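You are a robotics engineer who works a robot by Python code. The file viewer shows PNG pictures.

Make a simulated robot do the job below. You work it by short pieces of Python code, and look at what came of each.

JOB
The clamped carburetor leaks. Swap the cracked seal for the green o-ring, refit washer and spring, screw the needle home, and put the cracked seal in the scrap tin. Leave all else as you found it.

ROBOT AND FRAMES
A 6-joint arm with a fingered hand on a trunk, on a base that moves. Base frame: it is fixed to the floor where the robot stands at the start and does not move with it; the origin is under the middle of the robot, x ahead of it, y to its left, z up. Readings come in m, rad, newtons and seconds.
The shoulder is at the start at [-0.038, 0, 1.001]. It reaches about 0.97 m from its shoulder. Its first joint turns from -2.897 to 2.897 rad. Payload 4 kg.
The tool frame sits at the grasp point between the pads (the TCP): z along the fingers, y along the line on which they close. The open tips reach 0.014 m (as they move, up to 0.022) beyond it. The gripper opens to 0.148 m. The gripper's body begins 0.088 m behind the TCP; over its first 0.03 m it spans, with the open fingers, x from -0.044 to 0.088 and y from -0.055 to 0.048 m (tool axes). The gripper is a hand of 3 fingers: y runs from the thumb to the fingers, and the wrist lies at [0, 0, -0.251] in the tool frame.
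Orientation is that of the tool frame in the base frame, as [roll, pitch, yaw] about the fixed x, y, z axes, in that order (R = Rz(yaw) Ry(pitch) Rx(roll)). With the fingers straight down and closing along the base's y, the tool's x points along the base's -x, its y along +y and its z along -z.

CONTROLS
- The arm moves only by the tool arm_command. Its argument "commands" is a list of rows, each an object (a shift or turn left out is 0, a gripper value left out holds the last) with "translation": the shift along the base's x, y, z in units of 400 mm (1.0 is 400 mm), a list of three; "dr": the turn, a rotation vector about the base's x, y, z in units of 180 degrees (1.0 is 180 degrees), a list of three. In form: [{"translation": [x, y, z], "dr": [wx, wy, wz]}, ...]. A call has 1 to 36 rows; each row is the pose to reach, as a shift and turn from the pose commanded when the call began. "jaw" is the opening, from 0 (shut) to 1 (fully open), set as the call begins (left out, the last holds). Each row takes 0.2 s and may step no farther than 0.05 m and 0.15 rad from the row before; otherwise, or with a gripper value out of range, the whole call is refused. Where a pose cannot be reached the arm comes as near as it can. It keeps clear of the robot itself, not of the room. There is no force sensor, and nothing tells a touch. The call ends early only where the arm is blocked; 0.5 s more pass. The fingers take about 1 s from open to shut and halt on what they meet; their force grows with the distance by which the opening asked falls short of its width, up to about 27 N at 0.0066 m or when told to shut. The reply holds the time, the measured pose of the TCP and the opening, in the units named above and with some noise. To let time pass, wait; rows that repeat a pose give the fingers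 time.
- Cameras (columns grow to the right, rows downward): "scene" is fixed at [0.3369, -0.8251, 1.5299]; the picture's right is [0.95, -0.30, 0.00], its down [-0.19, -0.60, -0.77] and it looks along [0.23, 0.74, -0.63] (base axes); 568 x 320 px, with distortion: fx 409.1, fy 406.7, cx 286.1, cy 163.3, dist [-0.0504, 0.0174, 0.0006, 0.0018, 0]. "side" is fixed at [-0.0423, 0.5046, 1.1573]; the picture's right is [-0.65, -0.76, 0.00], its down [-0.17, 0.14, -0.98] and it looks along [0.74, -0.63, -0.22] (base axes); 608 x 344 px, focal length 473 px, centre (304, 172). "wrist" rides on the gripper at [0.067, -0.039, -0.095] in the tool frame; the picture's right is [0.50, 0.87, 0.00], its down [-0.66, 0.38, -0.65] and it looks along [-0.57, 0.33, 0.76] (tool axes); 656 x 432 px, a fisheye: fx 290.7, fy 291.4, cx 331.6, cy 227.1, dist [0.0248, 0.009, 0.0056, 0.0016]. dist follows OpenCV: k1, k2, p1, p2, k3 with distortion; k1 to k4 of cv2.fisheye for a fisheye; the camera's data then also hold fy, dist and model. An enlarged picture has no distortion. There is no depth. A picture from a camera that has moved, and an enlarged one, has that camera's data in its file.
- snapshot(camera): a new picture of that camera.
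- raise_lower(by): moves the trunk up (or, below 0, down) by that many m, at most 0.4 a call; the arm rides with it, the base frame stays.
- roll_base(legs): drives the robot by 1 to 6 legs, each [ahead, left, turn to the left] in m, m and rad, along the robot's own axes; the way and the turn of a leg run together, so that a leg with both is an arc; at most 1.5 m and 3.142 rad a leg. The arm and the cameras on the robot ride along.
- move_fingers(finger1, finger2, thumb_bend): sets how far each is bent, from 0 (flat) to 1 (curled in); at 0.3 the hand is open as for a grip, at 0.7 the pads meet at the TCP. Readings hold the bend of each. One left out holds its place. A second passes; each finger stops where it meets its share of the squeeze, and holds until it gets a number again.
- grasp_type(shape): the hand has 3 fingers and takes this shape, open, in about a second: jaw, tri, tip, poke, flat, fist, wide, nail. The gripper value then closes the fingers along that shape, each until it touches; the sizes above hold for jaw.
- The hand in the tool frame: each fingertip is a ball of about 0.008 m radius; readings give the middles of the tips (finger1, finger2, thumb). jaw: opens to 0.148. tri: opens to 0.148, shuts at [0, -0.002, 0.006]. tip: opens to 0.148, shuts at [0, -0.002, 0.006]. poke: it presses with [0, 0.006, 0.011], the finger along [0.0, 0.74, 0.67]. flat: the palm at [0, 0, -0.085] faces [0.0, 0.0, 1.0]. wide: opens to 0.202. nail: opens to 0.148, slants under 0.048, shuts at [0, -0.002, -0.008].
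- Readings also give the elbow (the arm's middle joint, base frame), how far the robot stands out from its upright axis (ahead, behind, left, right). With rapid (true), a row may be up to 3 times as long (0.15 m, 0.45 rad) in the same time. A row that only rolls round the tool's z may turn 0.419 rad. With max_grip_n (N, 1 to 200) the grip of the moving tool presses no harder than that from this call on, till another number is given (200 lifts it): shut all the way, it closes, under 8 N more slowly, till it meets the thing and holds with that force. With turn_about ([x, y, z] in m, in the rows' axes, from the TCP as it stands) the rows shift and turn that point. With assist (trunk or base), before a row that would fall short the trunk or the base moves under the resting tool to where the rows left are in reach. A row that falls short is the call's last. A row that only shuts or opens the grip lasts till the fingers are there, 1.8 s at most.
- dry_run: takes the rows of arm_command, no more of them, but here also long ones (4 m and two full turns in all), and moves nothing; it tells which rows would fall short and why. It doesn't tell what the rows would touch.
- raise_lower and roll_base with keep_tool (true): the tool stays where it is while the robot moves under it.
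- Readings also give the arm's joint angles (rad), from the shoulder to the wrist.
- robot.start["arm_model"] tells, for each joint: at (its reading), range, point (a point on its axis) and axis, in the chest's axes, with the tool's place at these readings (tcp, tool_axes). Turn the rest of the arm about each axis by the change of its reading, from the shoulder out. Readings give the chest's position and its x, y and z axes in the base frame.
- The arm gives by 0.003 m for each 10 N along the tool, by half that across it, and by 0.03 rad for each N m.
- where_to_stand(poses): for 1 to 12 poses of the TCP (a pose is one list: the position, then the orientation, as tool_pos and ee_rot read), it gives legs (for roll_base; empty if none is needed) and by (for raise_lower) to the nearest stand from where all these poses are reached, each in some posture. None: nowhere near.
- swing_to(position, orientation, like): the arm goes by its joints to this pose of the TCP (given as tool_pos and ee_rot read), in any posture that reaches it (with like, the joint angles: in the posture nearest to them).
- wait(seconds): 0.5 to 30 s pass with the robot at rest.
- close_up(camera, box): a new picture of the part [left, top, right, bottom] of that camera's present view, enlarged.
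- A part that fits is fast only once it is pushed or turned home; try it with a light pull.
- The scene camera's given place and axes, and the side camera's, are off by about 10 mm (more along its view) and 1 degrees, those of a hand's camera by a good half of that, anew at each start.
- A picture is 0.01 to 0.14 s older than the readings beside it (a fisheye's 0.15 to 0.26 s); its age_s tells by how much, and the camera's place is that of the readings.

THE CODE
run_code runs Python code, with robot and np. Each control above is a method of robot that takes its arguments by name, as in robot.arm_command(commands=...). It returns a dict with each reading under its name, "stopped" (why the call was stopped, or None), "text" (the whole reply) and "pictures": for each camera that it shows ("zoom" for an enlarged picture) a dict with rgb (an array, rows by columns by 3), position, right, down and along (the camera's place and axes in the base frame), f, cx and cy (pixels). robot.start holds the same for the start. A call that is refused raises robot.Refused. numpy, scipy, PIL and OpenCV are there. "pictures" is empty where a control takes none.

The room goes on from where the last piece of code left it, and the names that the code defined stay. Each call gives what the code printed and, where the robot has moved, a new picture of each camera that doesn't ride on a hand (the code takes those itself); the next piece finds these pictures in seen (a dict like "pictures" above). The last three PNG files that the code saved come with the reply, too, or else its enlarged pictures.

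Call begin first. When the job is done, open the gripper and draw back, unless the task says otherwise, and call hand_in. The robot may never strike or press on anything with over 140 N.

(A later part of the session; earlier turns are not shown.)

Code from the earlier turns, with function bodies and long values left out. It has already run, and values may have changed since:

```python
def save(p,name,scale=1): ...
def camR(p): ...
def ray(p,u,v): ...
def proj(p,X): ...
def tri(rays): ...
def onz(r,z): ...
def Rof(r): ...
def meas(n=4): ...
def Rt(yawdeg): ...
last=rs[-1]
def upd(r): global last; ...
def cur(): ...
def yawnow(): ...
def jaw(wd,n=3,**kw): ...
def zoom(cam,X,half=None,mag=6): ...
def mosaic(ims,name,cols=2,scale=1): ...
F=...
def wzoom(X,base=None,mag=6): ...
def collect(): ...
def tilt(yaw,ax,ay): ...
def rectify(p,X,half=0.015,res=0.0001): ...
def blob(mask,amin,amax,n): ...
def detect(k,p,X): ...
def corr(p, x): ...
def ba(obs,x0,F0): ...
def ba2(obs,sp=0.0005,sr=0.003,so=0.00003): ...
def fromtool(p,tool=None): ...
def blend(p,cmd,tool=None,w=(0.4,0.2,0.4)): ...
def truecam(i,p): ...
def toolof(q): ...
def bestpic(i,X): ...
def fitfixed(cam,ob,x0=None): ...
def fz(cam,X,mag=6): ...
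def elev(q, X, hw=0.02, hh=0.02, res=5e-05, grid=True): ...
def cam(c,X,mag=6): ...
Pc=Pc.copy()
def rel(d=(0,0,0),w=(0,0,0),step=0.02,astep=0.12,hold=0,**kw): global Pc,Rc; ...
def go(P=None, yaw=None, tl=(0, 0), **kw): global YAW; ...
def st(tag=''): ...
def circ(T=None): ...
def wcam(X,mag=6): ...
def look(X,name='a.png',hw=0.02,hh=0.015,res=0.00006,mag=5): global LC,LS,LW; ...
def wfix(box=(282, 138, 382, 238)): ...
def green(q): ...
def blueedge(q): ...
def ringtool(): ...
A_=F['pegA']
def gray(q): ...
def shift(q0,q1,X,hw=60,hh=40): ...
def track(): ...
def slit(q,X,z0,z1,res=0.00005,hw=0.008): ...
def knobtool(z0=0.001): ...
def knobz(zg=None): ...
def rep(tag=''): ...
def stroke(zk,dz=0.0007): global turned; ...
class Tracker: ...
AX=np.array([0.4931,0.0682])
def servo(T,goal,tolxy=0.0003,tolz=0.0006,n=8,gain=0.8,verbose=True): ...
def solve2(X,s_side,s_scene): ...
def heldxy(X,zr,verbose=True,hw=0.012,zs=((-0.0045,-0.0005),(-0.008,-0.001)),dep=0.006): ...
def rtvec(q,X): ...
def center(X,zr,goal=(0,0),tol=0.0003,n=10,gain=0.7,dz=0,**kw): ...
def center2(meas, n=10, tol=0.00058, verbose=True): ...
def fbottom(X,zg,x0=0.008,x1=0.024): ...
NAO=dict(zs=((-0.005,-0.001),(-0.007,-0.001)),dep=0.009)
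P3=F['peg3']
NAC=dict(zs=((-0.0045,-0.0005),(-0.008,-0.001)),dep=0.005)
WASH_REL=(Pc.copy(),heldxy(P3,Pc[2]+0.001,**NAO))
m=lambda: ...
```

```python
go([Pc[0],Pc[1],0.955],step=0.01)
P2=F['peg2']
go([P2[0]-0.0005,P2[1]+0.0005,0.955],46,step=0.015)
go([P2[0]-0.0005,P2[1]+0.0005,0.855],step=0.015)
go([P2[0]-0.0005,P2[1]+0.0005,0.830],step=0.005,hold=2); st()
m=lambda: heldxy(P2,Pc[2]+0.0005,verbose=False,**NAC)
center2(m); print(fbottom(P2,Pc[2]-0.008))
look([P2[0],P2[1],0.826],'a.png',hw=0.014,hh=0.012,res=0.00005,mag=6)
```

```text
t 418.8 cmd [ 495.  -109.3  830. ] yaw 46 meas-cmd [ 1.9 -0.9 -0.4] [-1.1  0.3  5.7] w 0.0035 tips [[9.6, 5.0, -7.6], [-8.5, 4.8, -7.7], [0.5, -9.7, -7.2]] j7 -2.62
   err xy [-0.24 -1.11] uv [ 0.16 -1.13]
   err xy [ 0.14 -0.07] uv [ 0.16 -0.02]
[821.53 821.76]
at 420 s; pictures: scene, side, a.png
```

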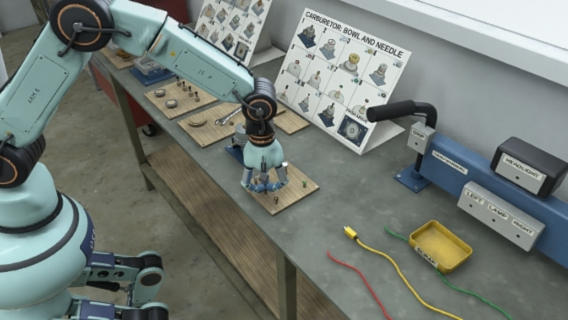

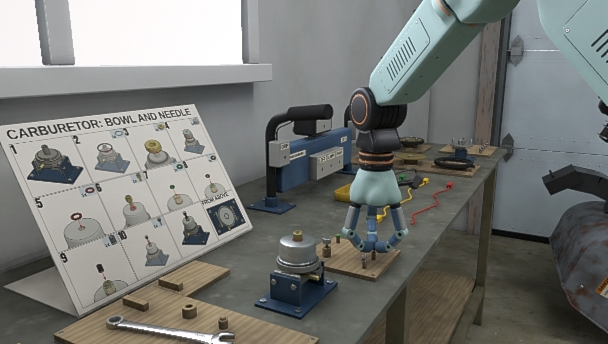

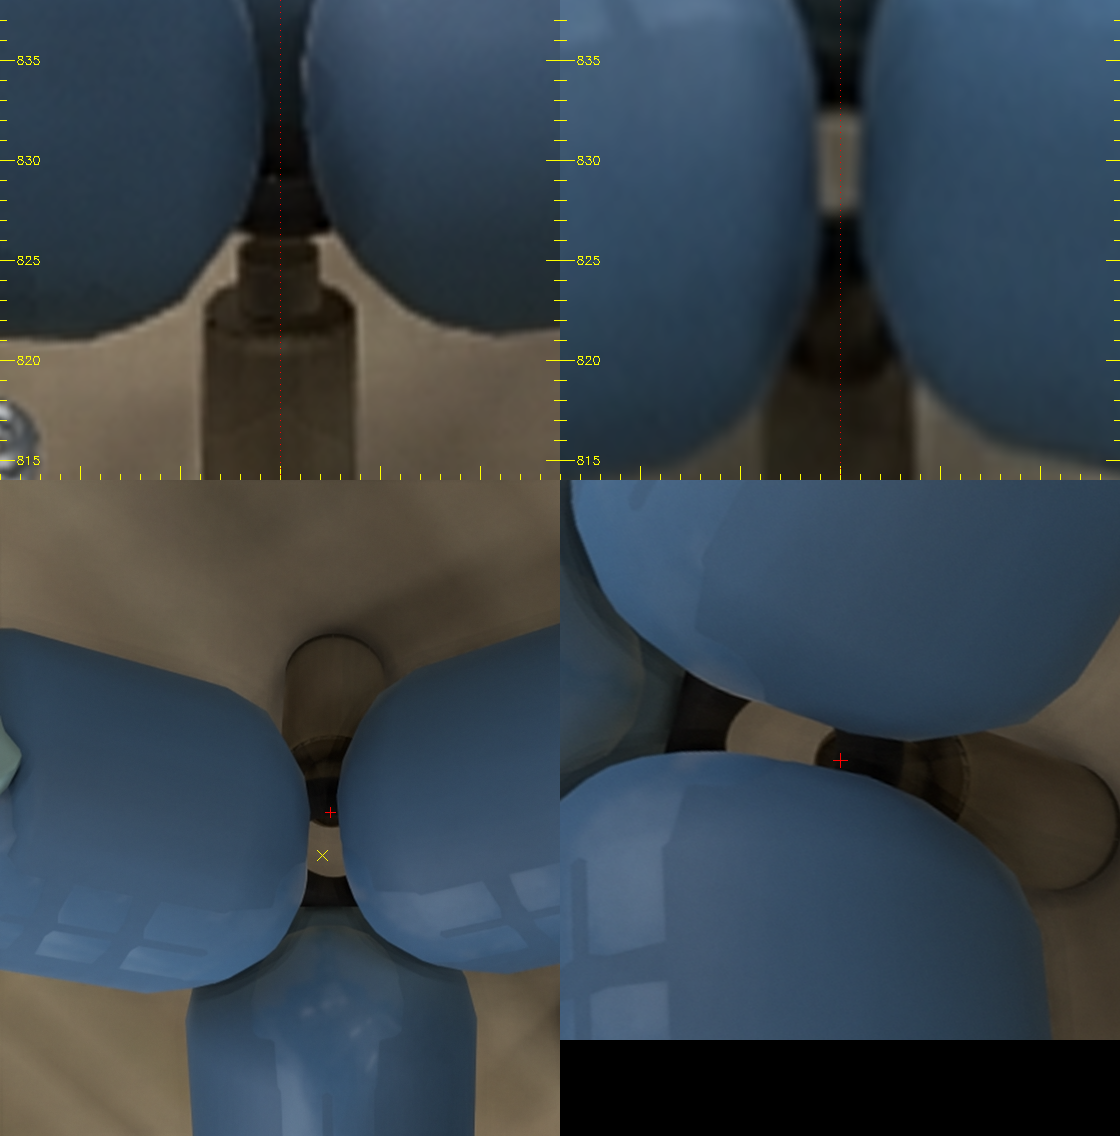

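```python
for dz in [-0.003,-0.0023]:
    rel([0,0,dz],step=0.001,hold=2); center2(m,n=6); print(fbottom(P2,Pc[2]-0.008))
jaw(0.02,6); print(fbottom(P2,Pc[2]-0.0095)); st(); SEAL_REL=Pc.copy()
look([P2[0],P2[1],0.824],'b.png',hw=0.016,hh=0.012,res=0.00007,mag=6)
rel([0,0,0.02],step=0.004)
go([Pc[0],Pc[1],0.875],step=0.015)
go([A_[0]-0.001,A_[1]+0.0005,0.875],42.5,step=0.015)
go([A_[0]-0.001,A_[1]+0.0005,0.84],step=0.01)
go([A_[0]-0.001,A_[1]+0.0005,0.824],step=0.004,hold=2); st()
gO=solve2(A_,0.55,-0.75); print(gO)
m=lambda: heldxy(A_,Pc[2]+0.001,verbose=False,**NAO)-gO
center2(m); print(fbottom(A_,Pc[2]-0.009))
look([A_[0],A_[1],0.824],'a.png',hw=0.016,hh=0.012,res=0.00007,mag=6)
```

```text
err xy [-0.26 -0.07] uv [-0.22 -0.16]
[818.34 818.87]
   err xy [-0.2  -0.14] uv [-0.14 -0.2 ]
[816.21 816.81]
[815.03 815.67]
 t 423.7 cmd [ 495.1 -108.9  824.7] yaw 46 meas-cmd [1.8 0.4 0.9] [-1.1  0.3  5.7] w 0.0197 tips [[16.1, 9.3, -9.0], [-16.1, 9.3, -8.1], [-0.2, -17.6, -7.8]] j7 -2.618
 t 430.4 cmd [ 593.5 -117.3  824. ] yaw 42.5 meas-cmd [ 1.5 -0.8 -1. ] [-3.9  1.9  5.8] w 0.0197 tips [[16.1, 9.3, -9.0], [-16.1, 9.3, -8.1], [-0.2, -17.6, -7.8]] j7 -2.522
[-0.0008  0.    ]
   err xy [ 1.19 -0.13] uv [1.16 0.29]
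   err xy [0.17 0.2 ] uv [0.09 0.24]
[816.57 814.81]
at 431 s; pictures: scene, side, b.png, a.png
```

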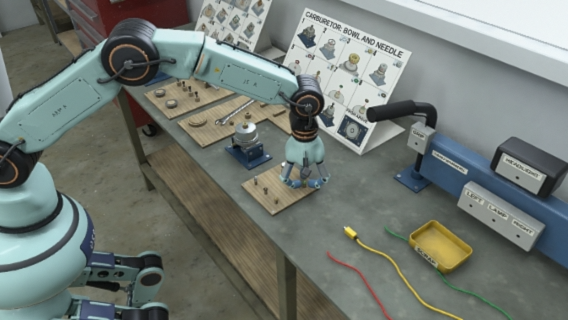

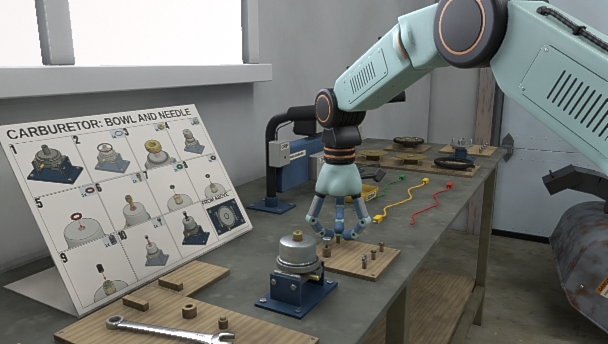

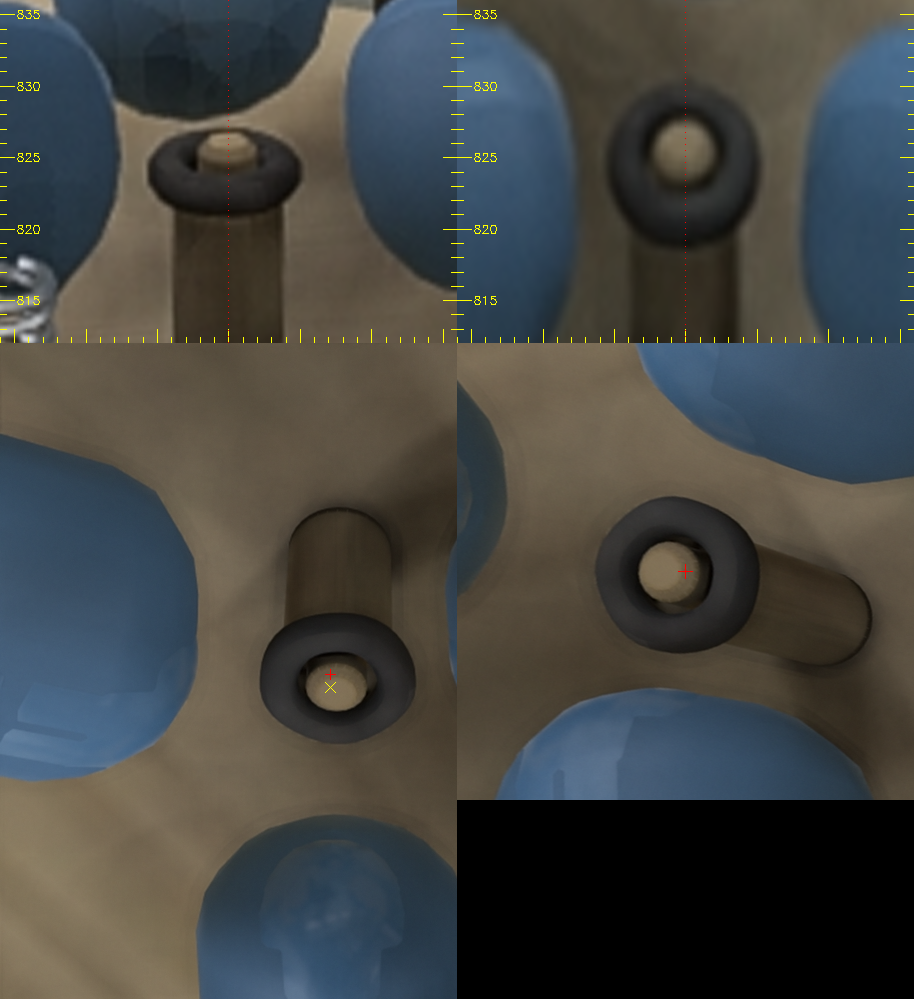

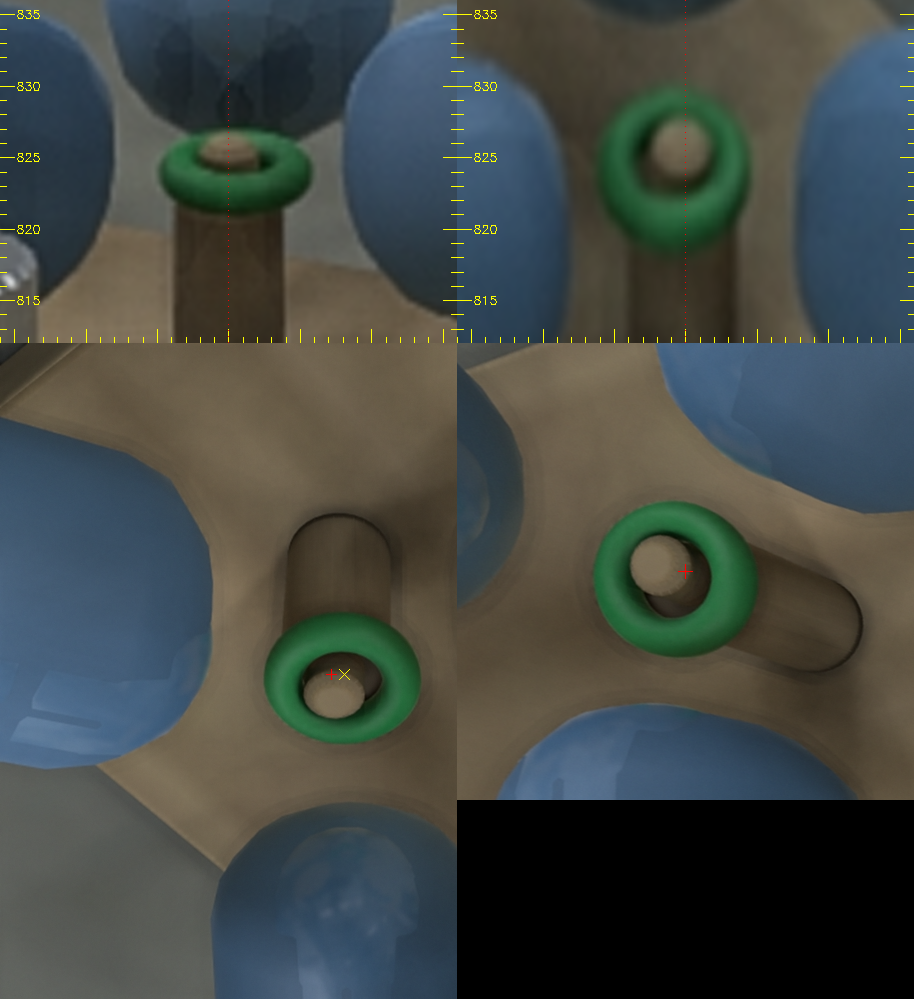

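```python
jaw(0.0,10,max_grip_n=4); st(); print(circ(),fbottom(A_,0.8165))
rel([0,0,0.007],step=0.001,hold=2); st(); print(circ())
look([A_[0],A_[1],0.827],'b.png',hw=0.014,hh=0.012,res=0.00007,mag=6)
assert last['grip_width']>0.002
go([Pc[0],Pc[1],0.955],step=0.012)
go([AX[0]-0.001,AX[1]+0.0005,0.955],50.3,step=0.015)
go([AX[0]-0.001,AX[1]+0.0005,0.92],step=0.01)
go([AX[0]-0.001,AX[1]+0.0005,0.909],step=0.004,hold=2); st()
m=lambda: heldxy(AX,Pc[2]+0.0005,verbose=False,**NAC)
center2(m); print(fbottom(AX,Pc[2]-0.008))
look([AX[0],AX[1],0.907],'a.png',hw=0.014,hh=0.012,res=0.00005,mag=6)
```

```text
t 433.9 cmd [ 593.1 -117.1  824. ] yaw 42.5 meas-cmd [ 1.3  0.1 -0.7] [-3.9  1.9  5.8] w 0.0045 tips [[9.0, 4.9, -8.2], [-8.8, 5.4, -8.7], [-0.1, -11.1, -8.0]] j7 -2.522
(array([-0.06, -0.54]), 10.56, array([-8.2, -8.7, -8. ])) [816.45 816.68]
 t 435.8 cmd [ 593.1 -117.1  831. ] yaw 42.5 meas-cmd [0.8 0.1 0.4] [-3.9  1.9  5.8] w 0.005 tips [[9.0, 4.9, -8.2], [-8.8, 5.4, -8.7], [-0.1, -11.1, -8.0]] j7 -2.52
(array([-0.06, -0.54]), 10.56, array([-8.2, -8.7, -8. ]))
 t 444.0 cmd [492.1  68.7 909. ] yaw 50.3 meas-cmd [ 2.2  0.6 -0.2] [ 0.4  0.5 -2.3] w 0.0054 tips [[9.0, 4.9, -8.2], [-9.0, 4.4, -8.2], [0.4, -12.0, -8.1]] j7 -2.293
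   err xy [1.65 0.01] uv [1.54 0.58]
   err xy [ 0.23 -0.7 ] uv [ 0.45 -0.58]
[900.69 900.65]
at 445 s; pictures: scene, side, b.png, a.png
```

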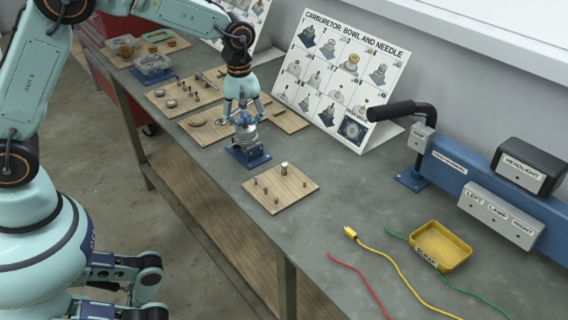

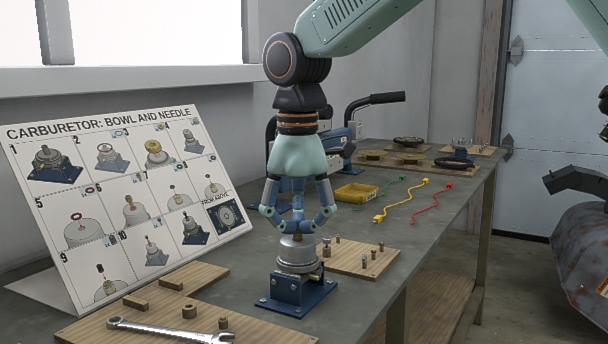

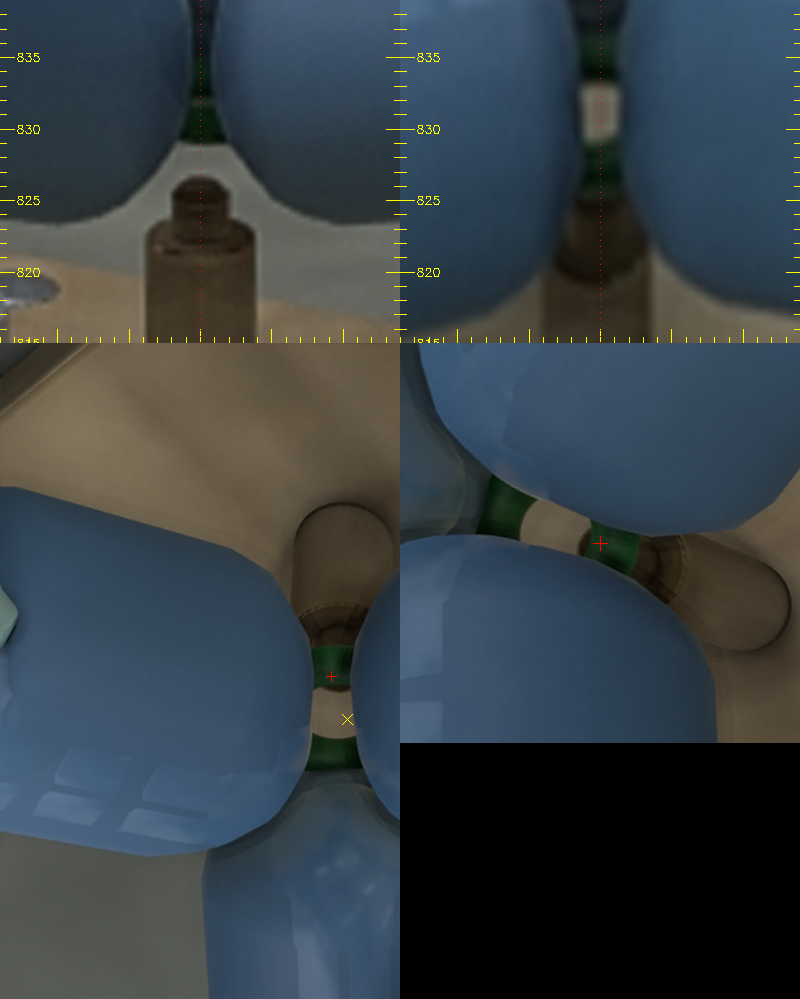

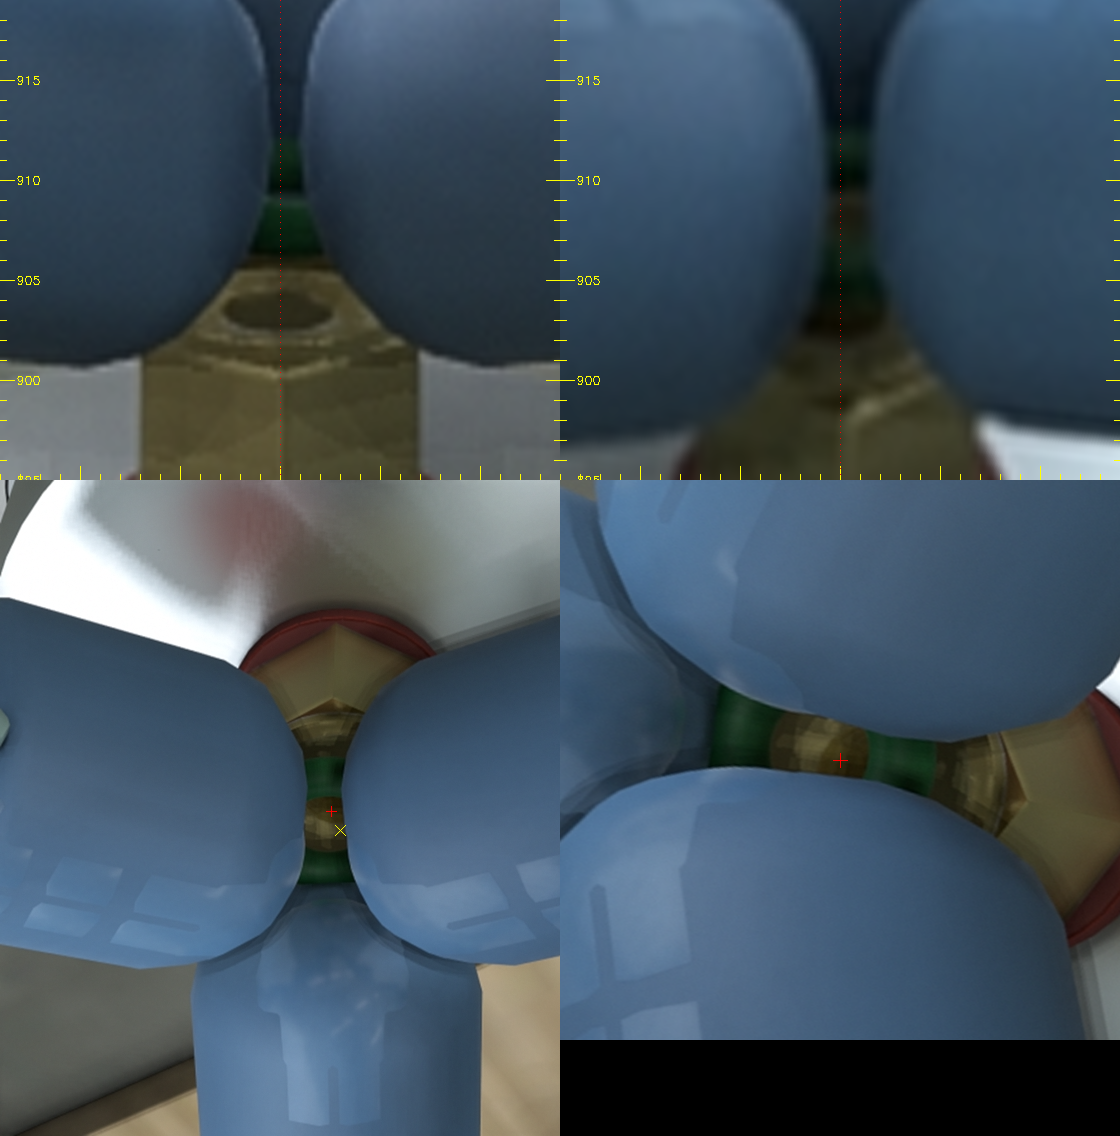

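```python
NUT=AX+solve2(AX,-0.05,-0.15); print(NUT)
m=lambda: heldxy(NUT,Pc[2]+0.0005,verbose=False,**NAC)
center2(m,tol=0.00052)
rel([0,0,-0.002],step=0.001,hold=2); center2(m,tol=0.00052); print(fbottom(NUT,Pc[2]-0.008))
rel([0,0,-0.0012],step=0.001,hold=2); center2(m,tol=0.00052); print(fbottom(NUT,Pc[2]-0.008)); st()
look([NUT[0],NUT[1],0.905],'a.png',hw=0.014,hh=0.012,res=0.00005,mag=6)
```

```text
[0.493  0.0684]
   err xy [ 0.38 -0.85] uv [ 0.65 -0.67]
   err xy [-0.06 -0.04] uv [-0.04 -0.05]
   err xy [ 0.04 -0.07] uv [ 0.06 -0.05]
[898.97 899.06]
   err xy [-0.47  0.1 ] uv [-0.48 -0.06]
[897.48 897.61]
 t 447.4 cmd [491.1  69.4 905.8] yaw 50.3 meas-cmd [1.1 0.4 0.6] [-0.4 -0.5 -2.3] w 0.0055 tips [[9.0, 4.9, -8.2], [-9.0, 5.5, -7.5], [0.2, -11.4, -7.1]] j7 -2.292
at 447 s; pictures: scene, side, a.png
```

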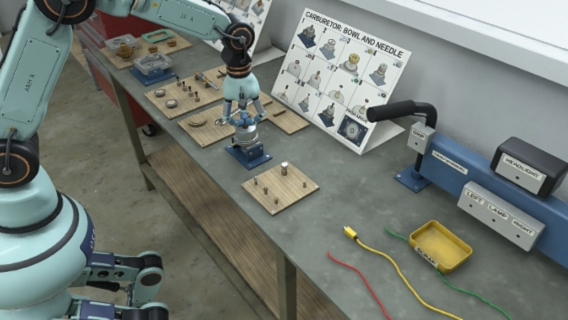

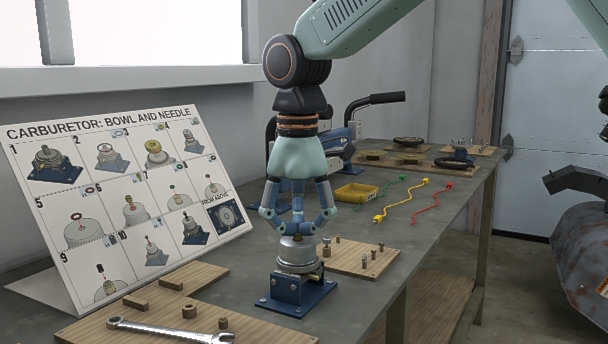

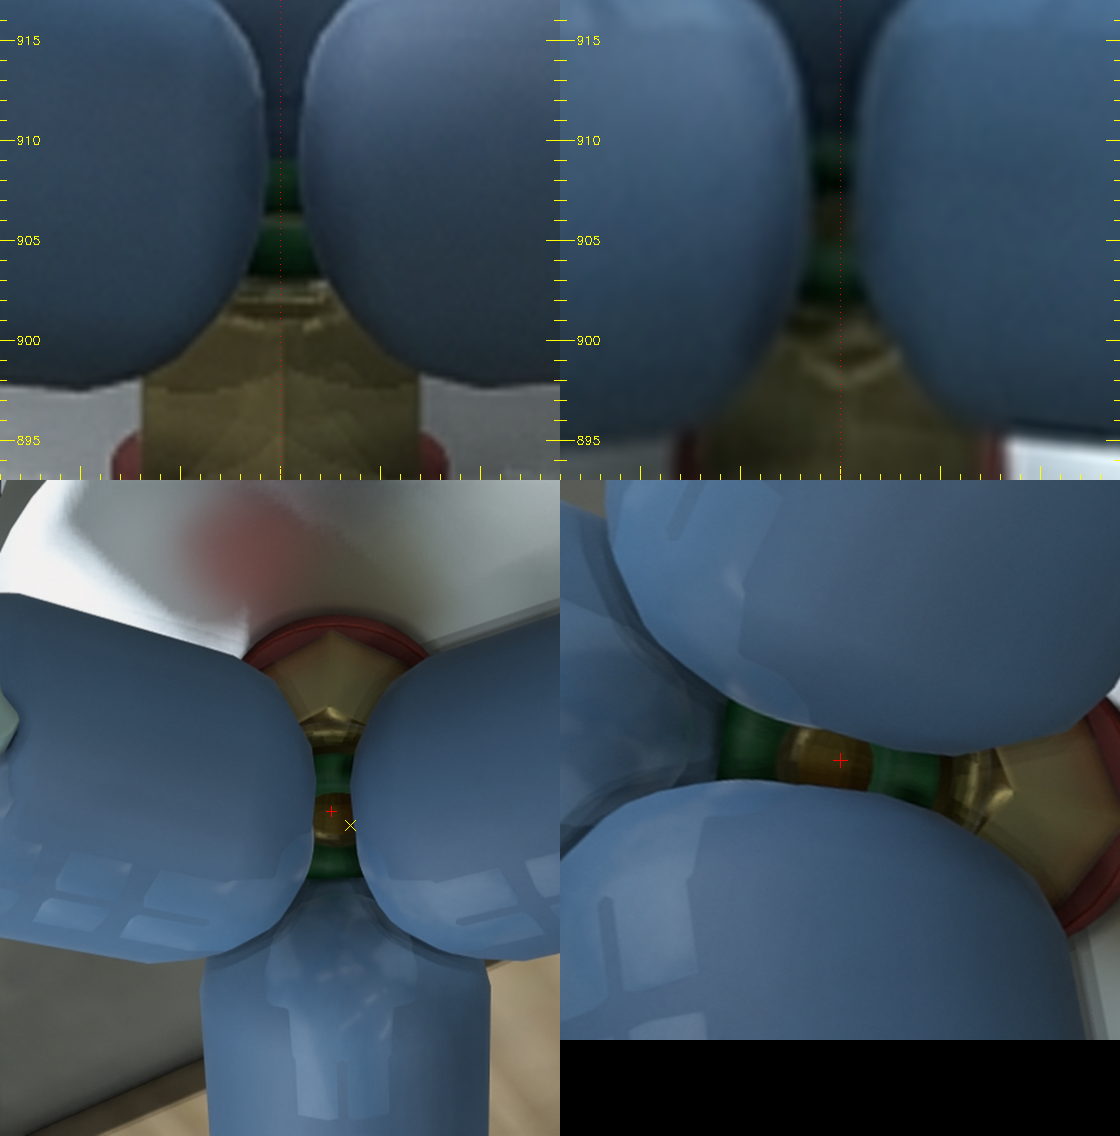

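```python
jaw(0.02,6); st()
look([NUT[0],NUT[1],0.905],'a.png',hw=0.014,hh=0.012,res=0.00005,mag=6)
```

```text
t 449.4 cmd [491.1  69.4 905.8] yaw 50.3 meas-cmd [0.7 0.6 0.4] [ 0.4  0.5 -2.3] w 0.0197 tips [[16.1, 8.9, -7.8], [-16.3, 8.6, -8.4], [-0.2, -18.7, -8.3]] j7 -2.292
at 449 s; pictures: scene, side, a.png
```

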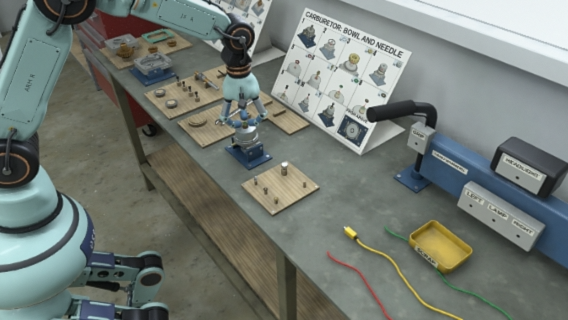

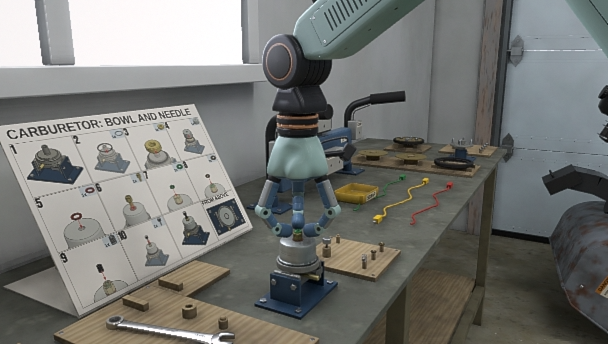

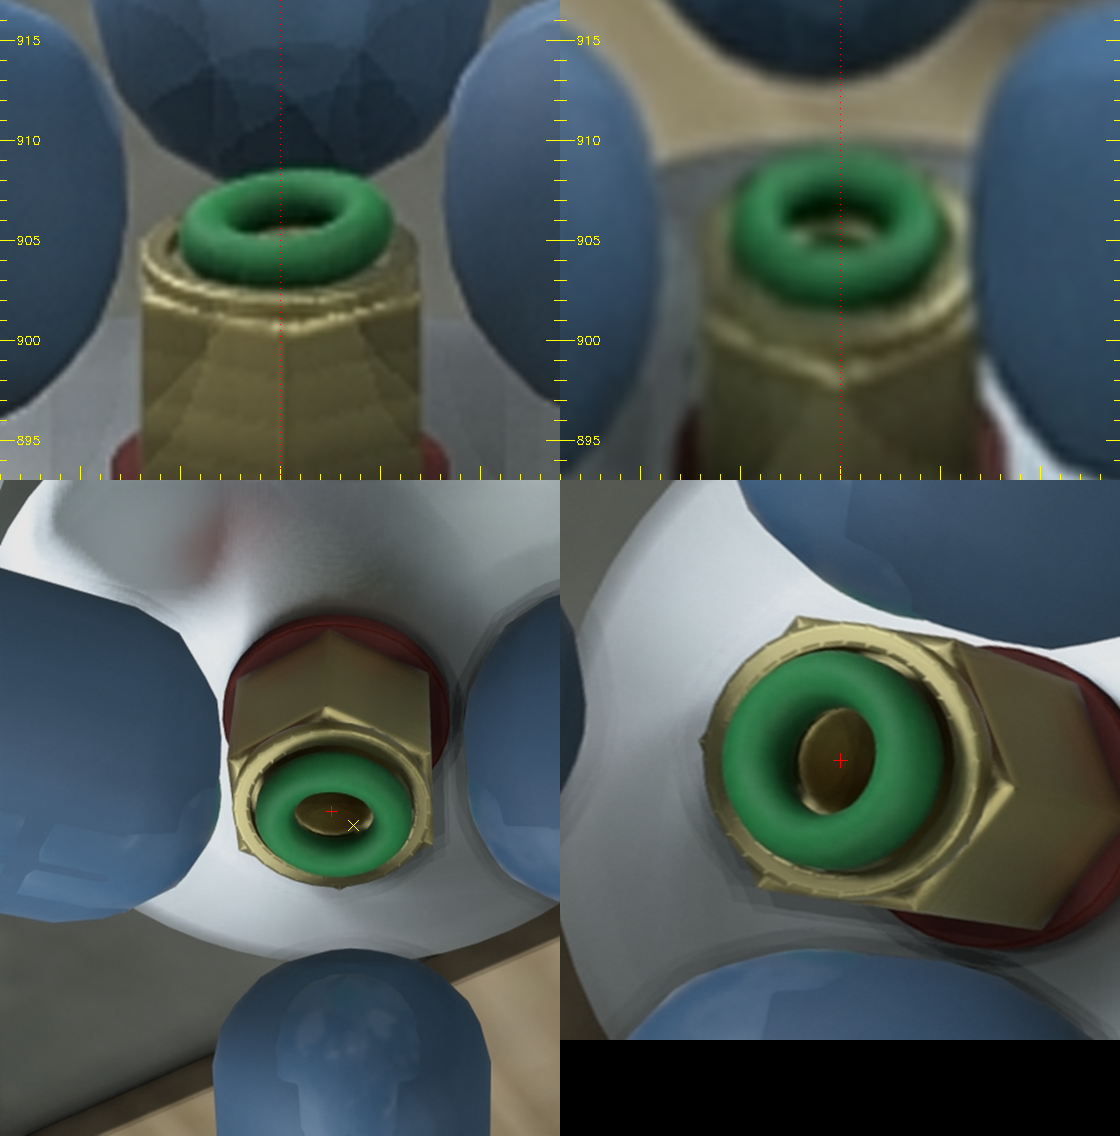

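```python
rel([0,0,0.008],step=0.003,hold=1)
jaw(0.0,8,max_grip_n=3); st(); print(circ())
rel([0,0,-0.004],step=0.002,hold=2); print(fbottom(NUT,Pc[2]-0.008))
ims=[]
for i in range(5):
    fb=fbottom(NUT,Pc[2]-0.008); print(Pc,fb)
    ims.append(elev(cam('side',[NUT[0],NUT[1],0.905]),[NUT[0],NUT[1],0.905],0.011,0.008,0.00005))
    if np.mean(fb)<899.6 or Pc[2]<0.9062: break
    rel([0,0,-0.0009],step=0.0005,hold=3)
mosaic(ims,'b.png',3)
rel([0,0,0.008],step=0.001,hold=1); jaw(0.02,5)
look([NUT[0],NUT[1],0.905],'a.png',hw=0.014,hh=0.012,res=0.00005,mag=6)
```

```text
t 452.7 cmd [491.1  69.4 913.8] yaw 50.3 meas-cmd [ 1.5 -0.9 -0.7] [ 0.4  0.5 -2.3] w 0.0 tips [[6.6, 4.2, -7.2], [-7.1, 3.9, -6.9], [-0.3, -6.9, -7.9]] j7 -2.292
(array([-0.18,  0.72]), 7.62, array([-7.2, -6.9, -7.9]))
[900.97 900.78]
[0.4911 0.0694 0.9098] [900.97 900.78]
[0.4911 0.0694 0.9089] [900.36 900.23]
[0.4911 0.0694 0.908 ] [899.36 899.39]
at 460 s; pictures: scene, side, b.png, a.png
```

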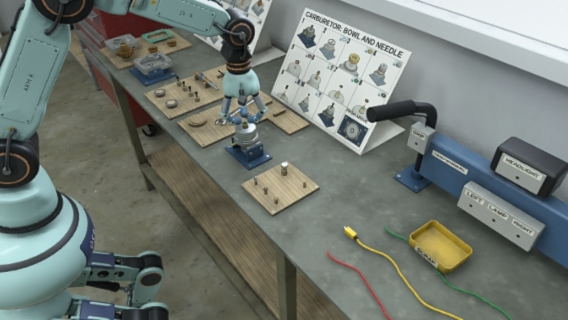

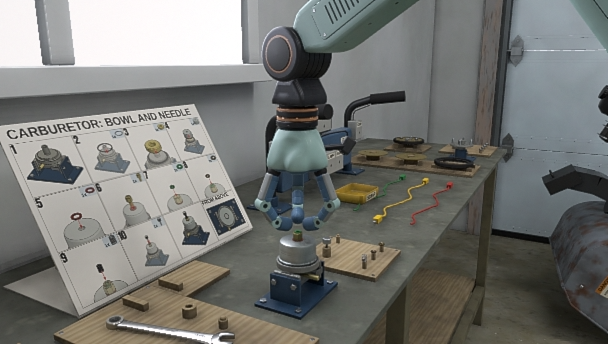

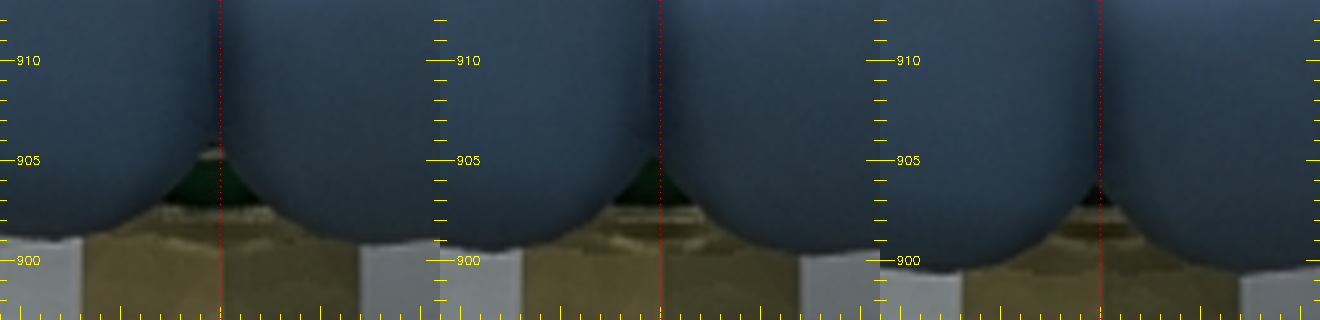

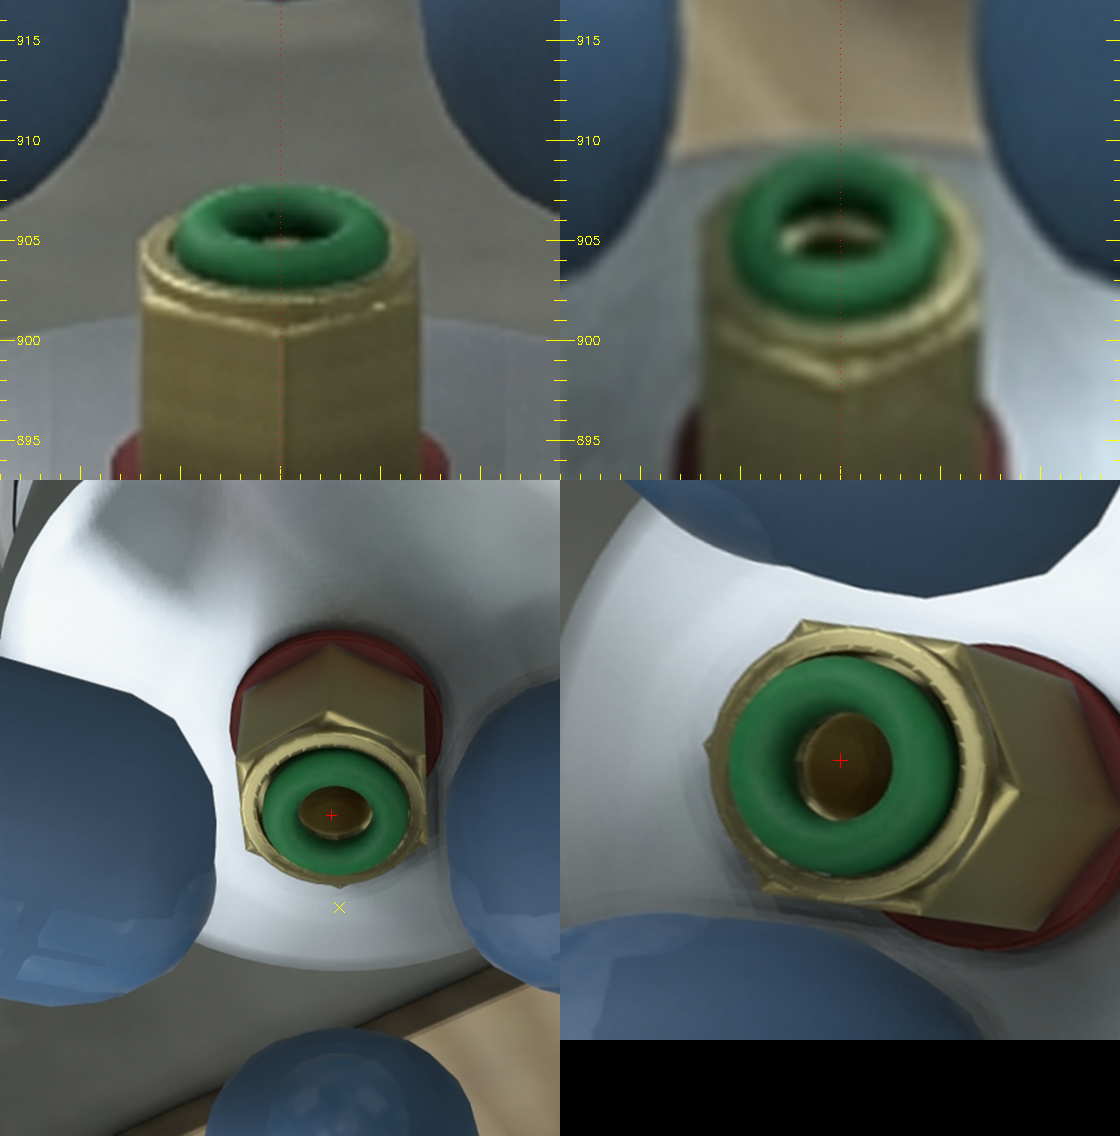

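```python
go([Pc[0],Pc[1],0.955],step=0.012)
go([WASH_REL[0][0],WASH_REL[0][1],0.955],42.5,step=0.02)
go([WASH_REL[0][0],WASH_REL[0][1],0.845],step=0.02)
go([WASH_REL[0][0],WASH_REL[0][1],0.8223],step=0.004,hold=2); st()
gW=solve2(P3,-0.5,0.45)
m=lambda: heldxy(P3,Pc[2]+0.001,verbose=False,**NAO)-gW
center2(m); fb=fbottom(P3,Pc[2]-0.009); print(fb)
look([P3[0],P3[1],0.824],'b.png',hw=0.016,hh=0.012,res=0.00007,mag=6)
assert 812.7<fb.mean()<814.3
jaw(0.0,10,max_grip_n=4); st(); print(circ(),fbottom(P3,0.8145))
rel([0,0,0.007],step=0.001,hold=2); st(); print(circ())
look([P3[0],P3[1],0.827],'a.png',hw=0.014,hh=0.012,res=0.00005,mag=6)
```

```text
t 466.6 cmd [ 510.1 -149.2  822.3] yaw 42.5 meas-cmd [ 2.8  0.  -0.8] [ 2.5 -0.4 -1.2] w 0.0183 tips [[15.0, 8.9, -8.0], [-15.4, 8.8, -8.2], [-0.6, -17.9, -8.4]] j7 -2.627
   err xy [0.32 0.49] uv [0.13 0.57]
[812.5  812.56]
Traceback (most recent call last):
  File "code62", line 10, in <module>
    assert 812.7<fb.mean()<814.3
           ^^^^^^^^^^^^^^^^^^^^^
AssertionError
at 467 s; pictures: scene, side, b.png
```

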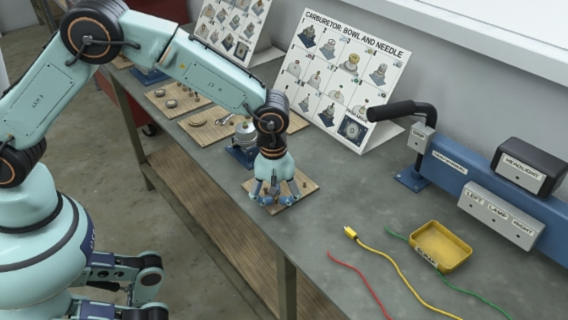

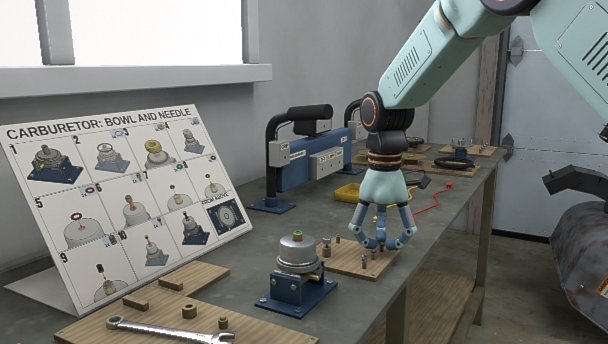

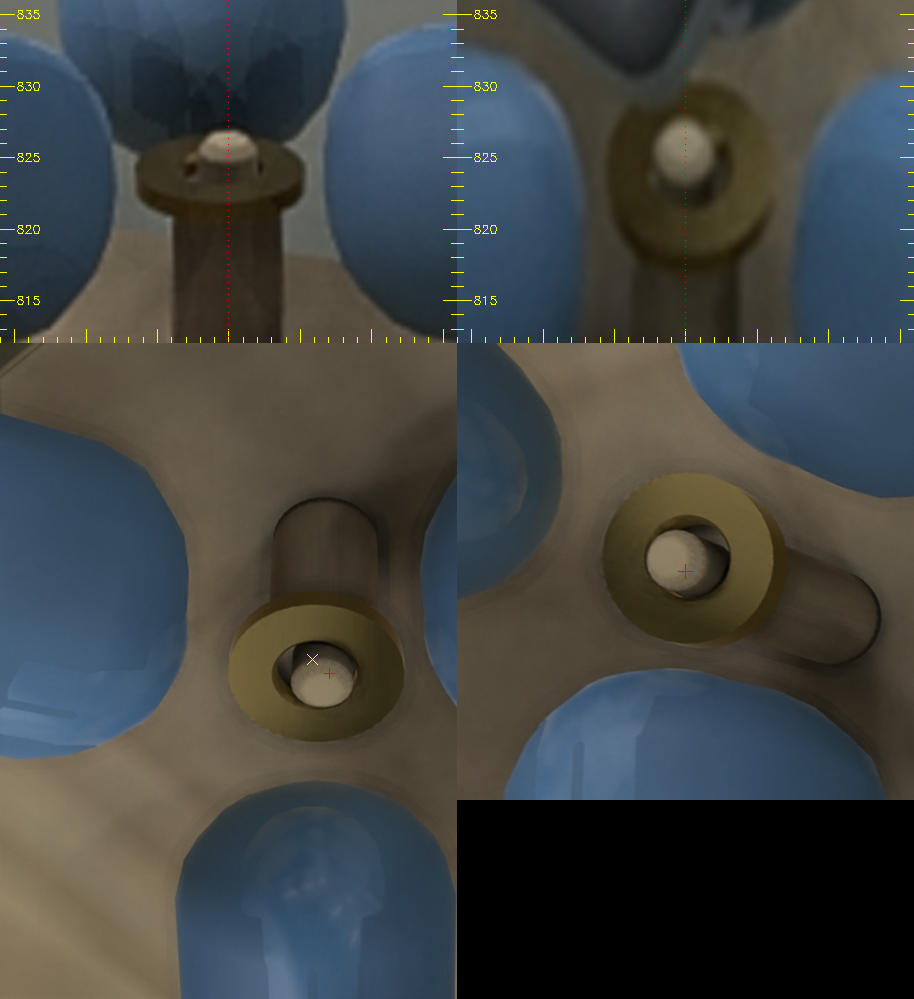

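```python
def setz(X,target,tol=0.55,n=6):
    for i in range(n+1):
        fb=np.nanmean(fbottom(X,target/1000)); e=target-fb; print('   fb',round(fb,2))
        if abs(e)<tol or i==n: return fb
        rel([0,0,np.sign(e)*max(0.4,abs(e)-0.5)/1000],step=0.001,hold=2)
setz(P3,813.6); center2(m,tol=0.00053); fb=setz(P3,813.6); center2(m,n=0)
assert 812.9<fb<814.3
jaw(0.0,10,max_grip_n=4); st(); print(circ(),fbottom(P3,0.8145))
rel([0,0,0.007],step=0.001,hold=2); st(); print(circ())
look([P3[0],P3[1],0.827],'a.png',hw=0.014,hh=0.012,res=0.00005,mag=6)
```

```text
fb 812.5
   fb 813.5
   err xy [0.37 0.5 ] uv [0.18 0.6 ]
   err xy [ 0.08 -0.6 ] uv [ 0.28 -0.53]
   err xy [ 0.11 -0.59] uv [ 0.31 -0.52]
   fb 813.76
   err xy [ 0.11 -0.59] uv [ 0.31 -0.52]
 t 471.5 cmd [ 510.1 -149.2  822.9] yaw 42.5 meas-cmd [ 2.7  0.  -0.2] [ 2.5 -0.4 -1.2] w 0.0052 tips [[8.6, 5.4, -8.5], [-8.8, 5.1, -7.9], [-0.1, -11.2, -8.8]] j7 -2.628
(array([ 0.  , -0.67]), 10.53, array([-8.5, -7.9, -8.8])) [815.55 815.34]
 t 473.4 cmd [ 510.1 -149.2  829.9] yaw 42.5 meas-cmd [ 2.4  0.8 -2. ] [ 2.5 -0.4 -1.2] w 0.0052 tips [[8.6, 5.4, -8.5], [-8.8, 5.1, -7.9], [-0.1, -11.2, -8.8]] j7 -2.628
(array([ 0.  , -0.67]), 10.53, array([-8.5, -7.9, -8.8]))
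at 473 s; pictures: scene, side, a.png
```

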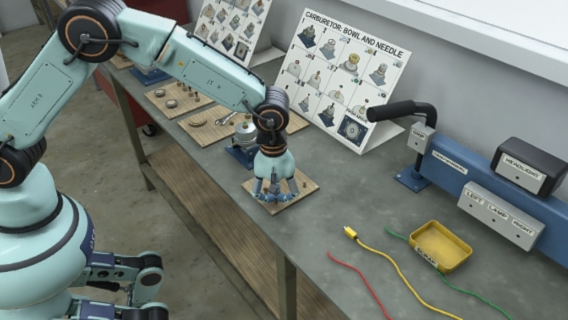

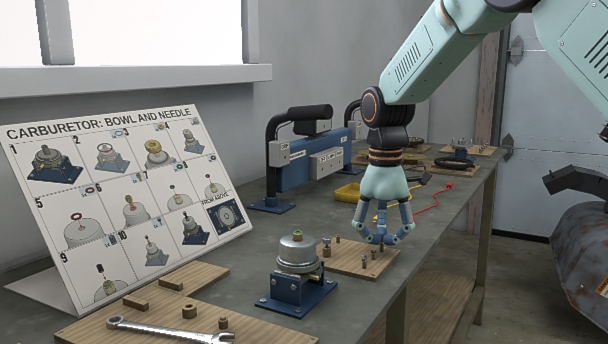

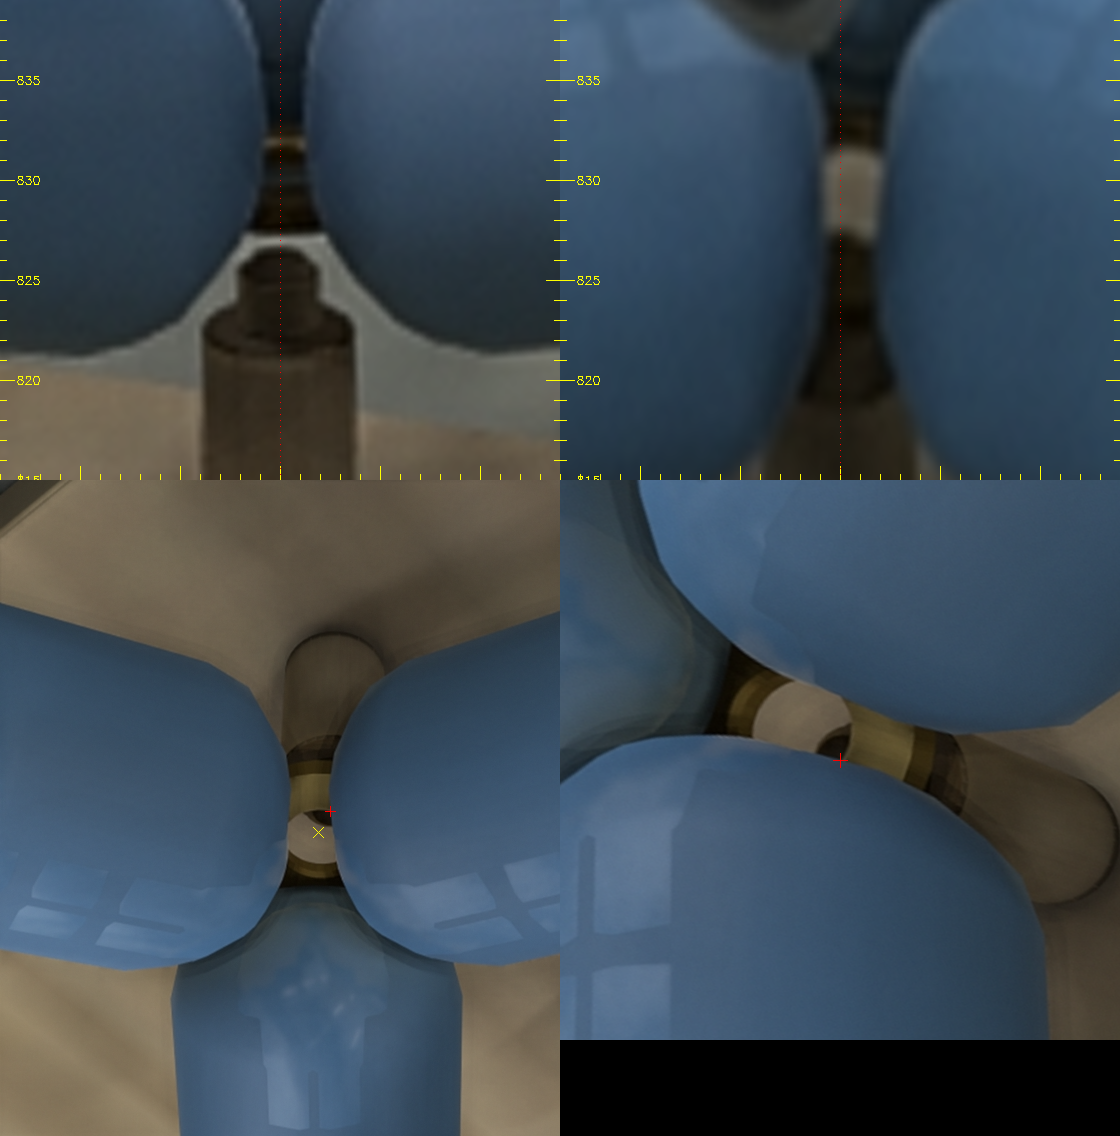

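```python
go([Pc[0],Pc[1],0.955],step=0.012)
go([0.4912,0.0692,0.955],50.3,step=0.015)
go([0.4912,0.0692,0.92],step=0.01)
go([0.4912,0.0692,0.9095],step=0.004,hold=2); st()
m=lambda: heldxy(NUT,Pc[2]+0.0005,verbose=False,**NAC)
center2(m,tol=0.00052); setz(NUT,899.9); center2(m,tol=0.00052); setz(NUT,898.7); center2(m,tol=0.00052); setz(NUT,898.7,n=0); st()
look([NUT[0],NUT[1],0.906],'a.png',hw=0.014,hh=0.012,res=0.00005,mag=6)
```

```text
t 481.9 cmd [491.2  69.2 909.5] yaw 50.3 meas-cmd [ 1.2  0.  -0.5] [-0.8  5.3 -5.3] w 0.0052 tips [[8.6, 5.4, -8.5], [-8.8, 5.1, -7.9], [-0.1, -11.2, -8.8]] j7 -2.29
   err xy [-0.27  0.1 ] uv [-0.28  0.  ]
   fb 901.19
   fb 900.2
   err xy [-0.21  0.15] uv [-0.24  0.07]
   fb 900.2
   fb 899.14
   err xy [-0.24  0.11] uv [-0.26  0.02]
   fb 899.13
 t 483.3 cmd [491.2  69.2 907.7] yaw 50.3 meas-cmd [ 1.2  0.7 -0.7] [-0.8  5.3 -5.3] w 0.0052 tips [[8.6, 5.4, -8.5], [-8.8, 5.1, -7.9], [-0.1, -11.2, -8.8]] j7 -2.29
at 483 s; pictures: scene, side, a.png
```

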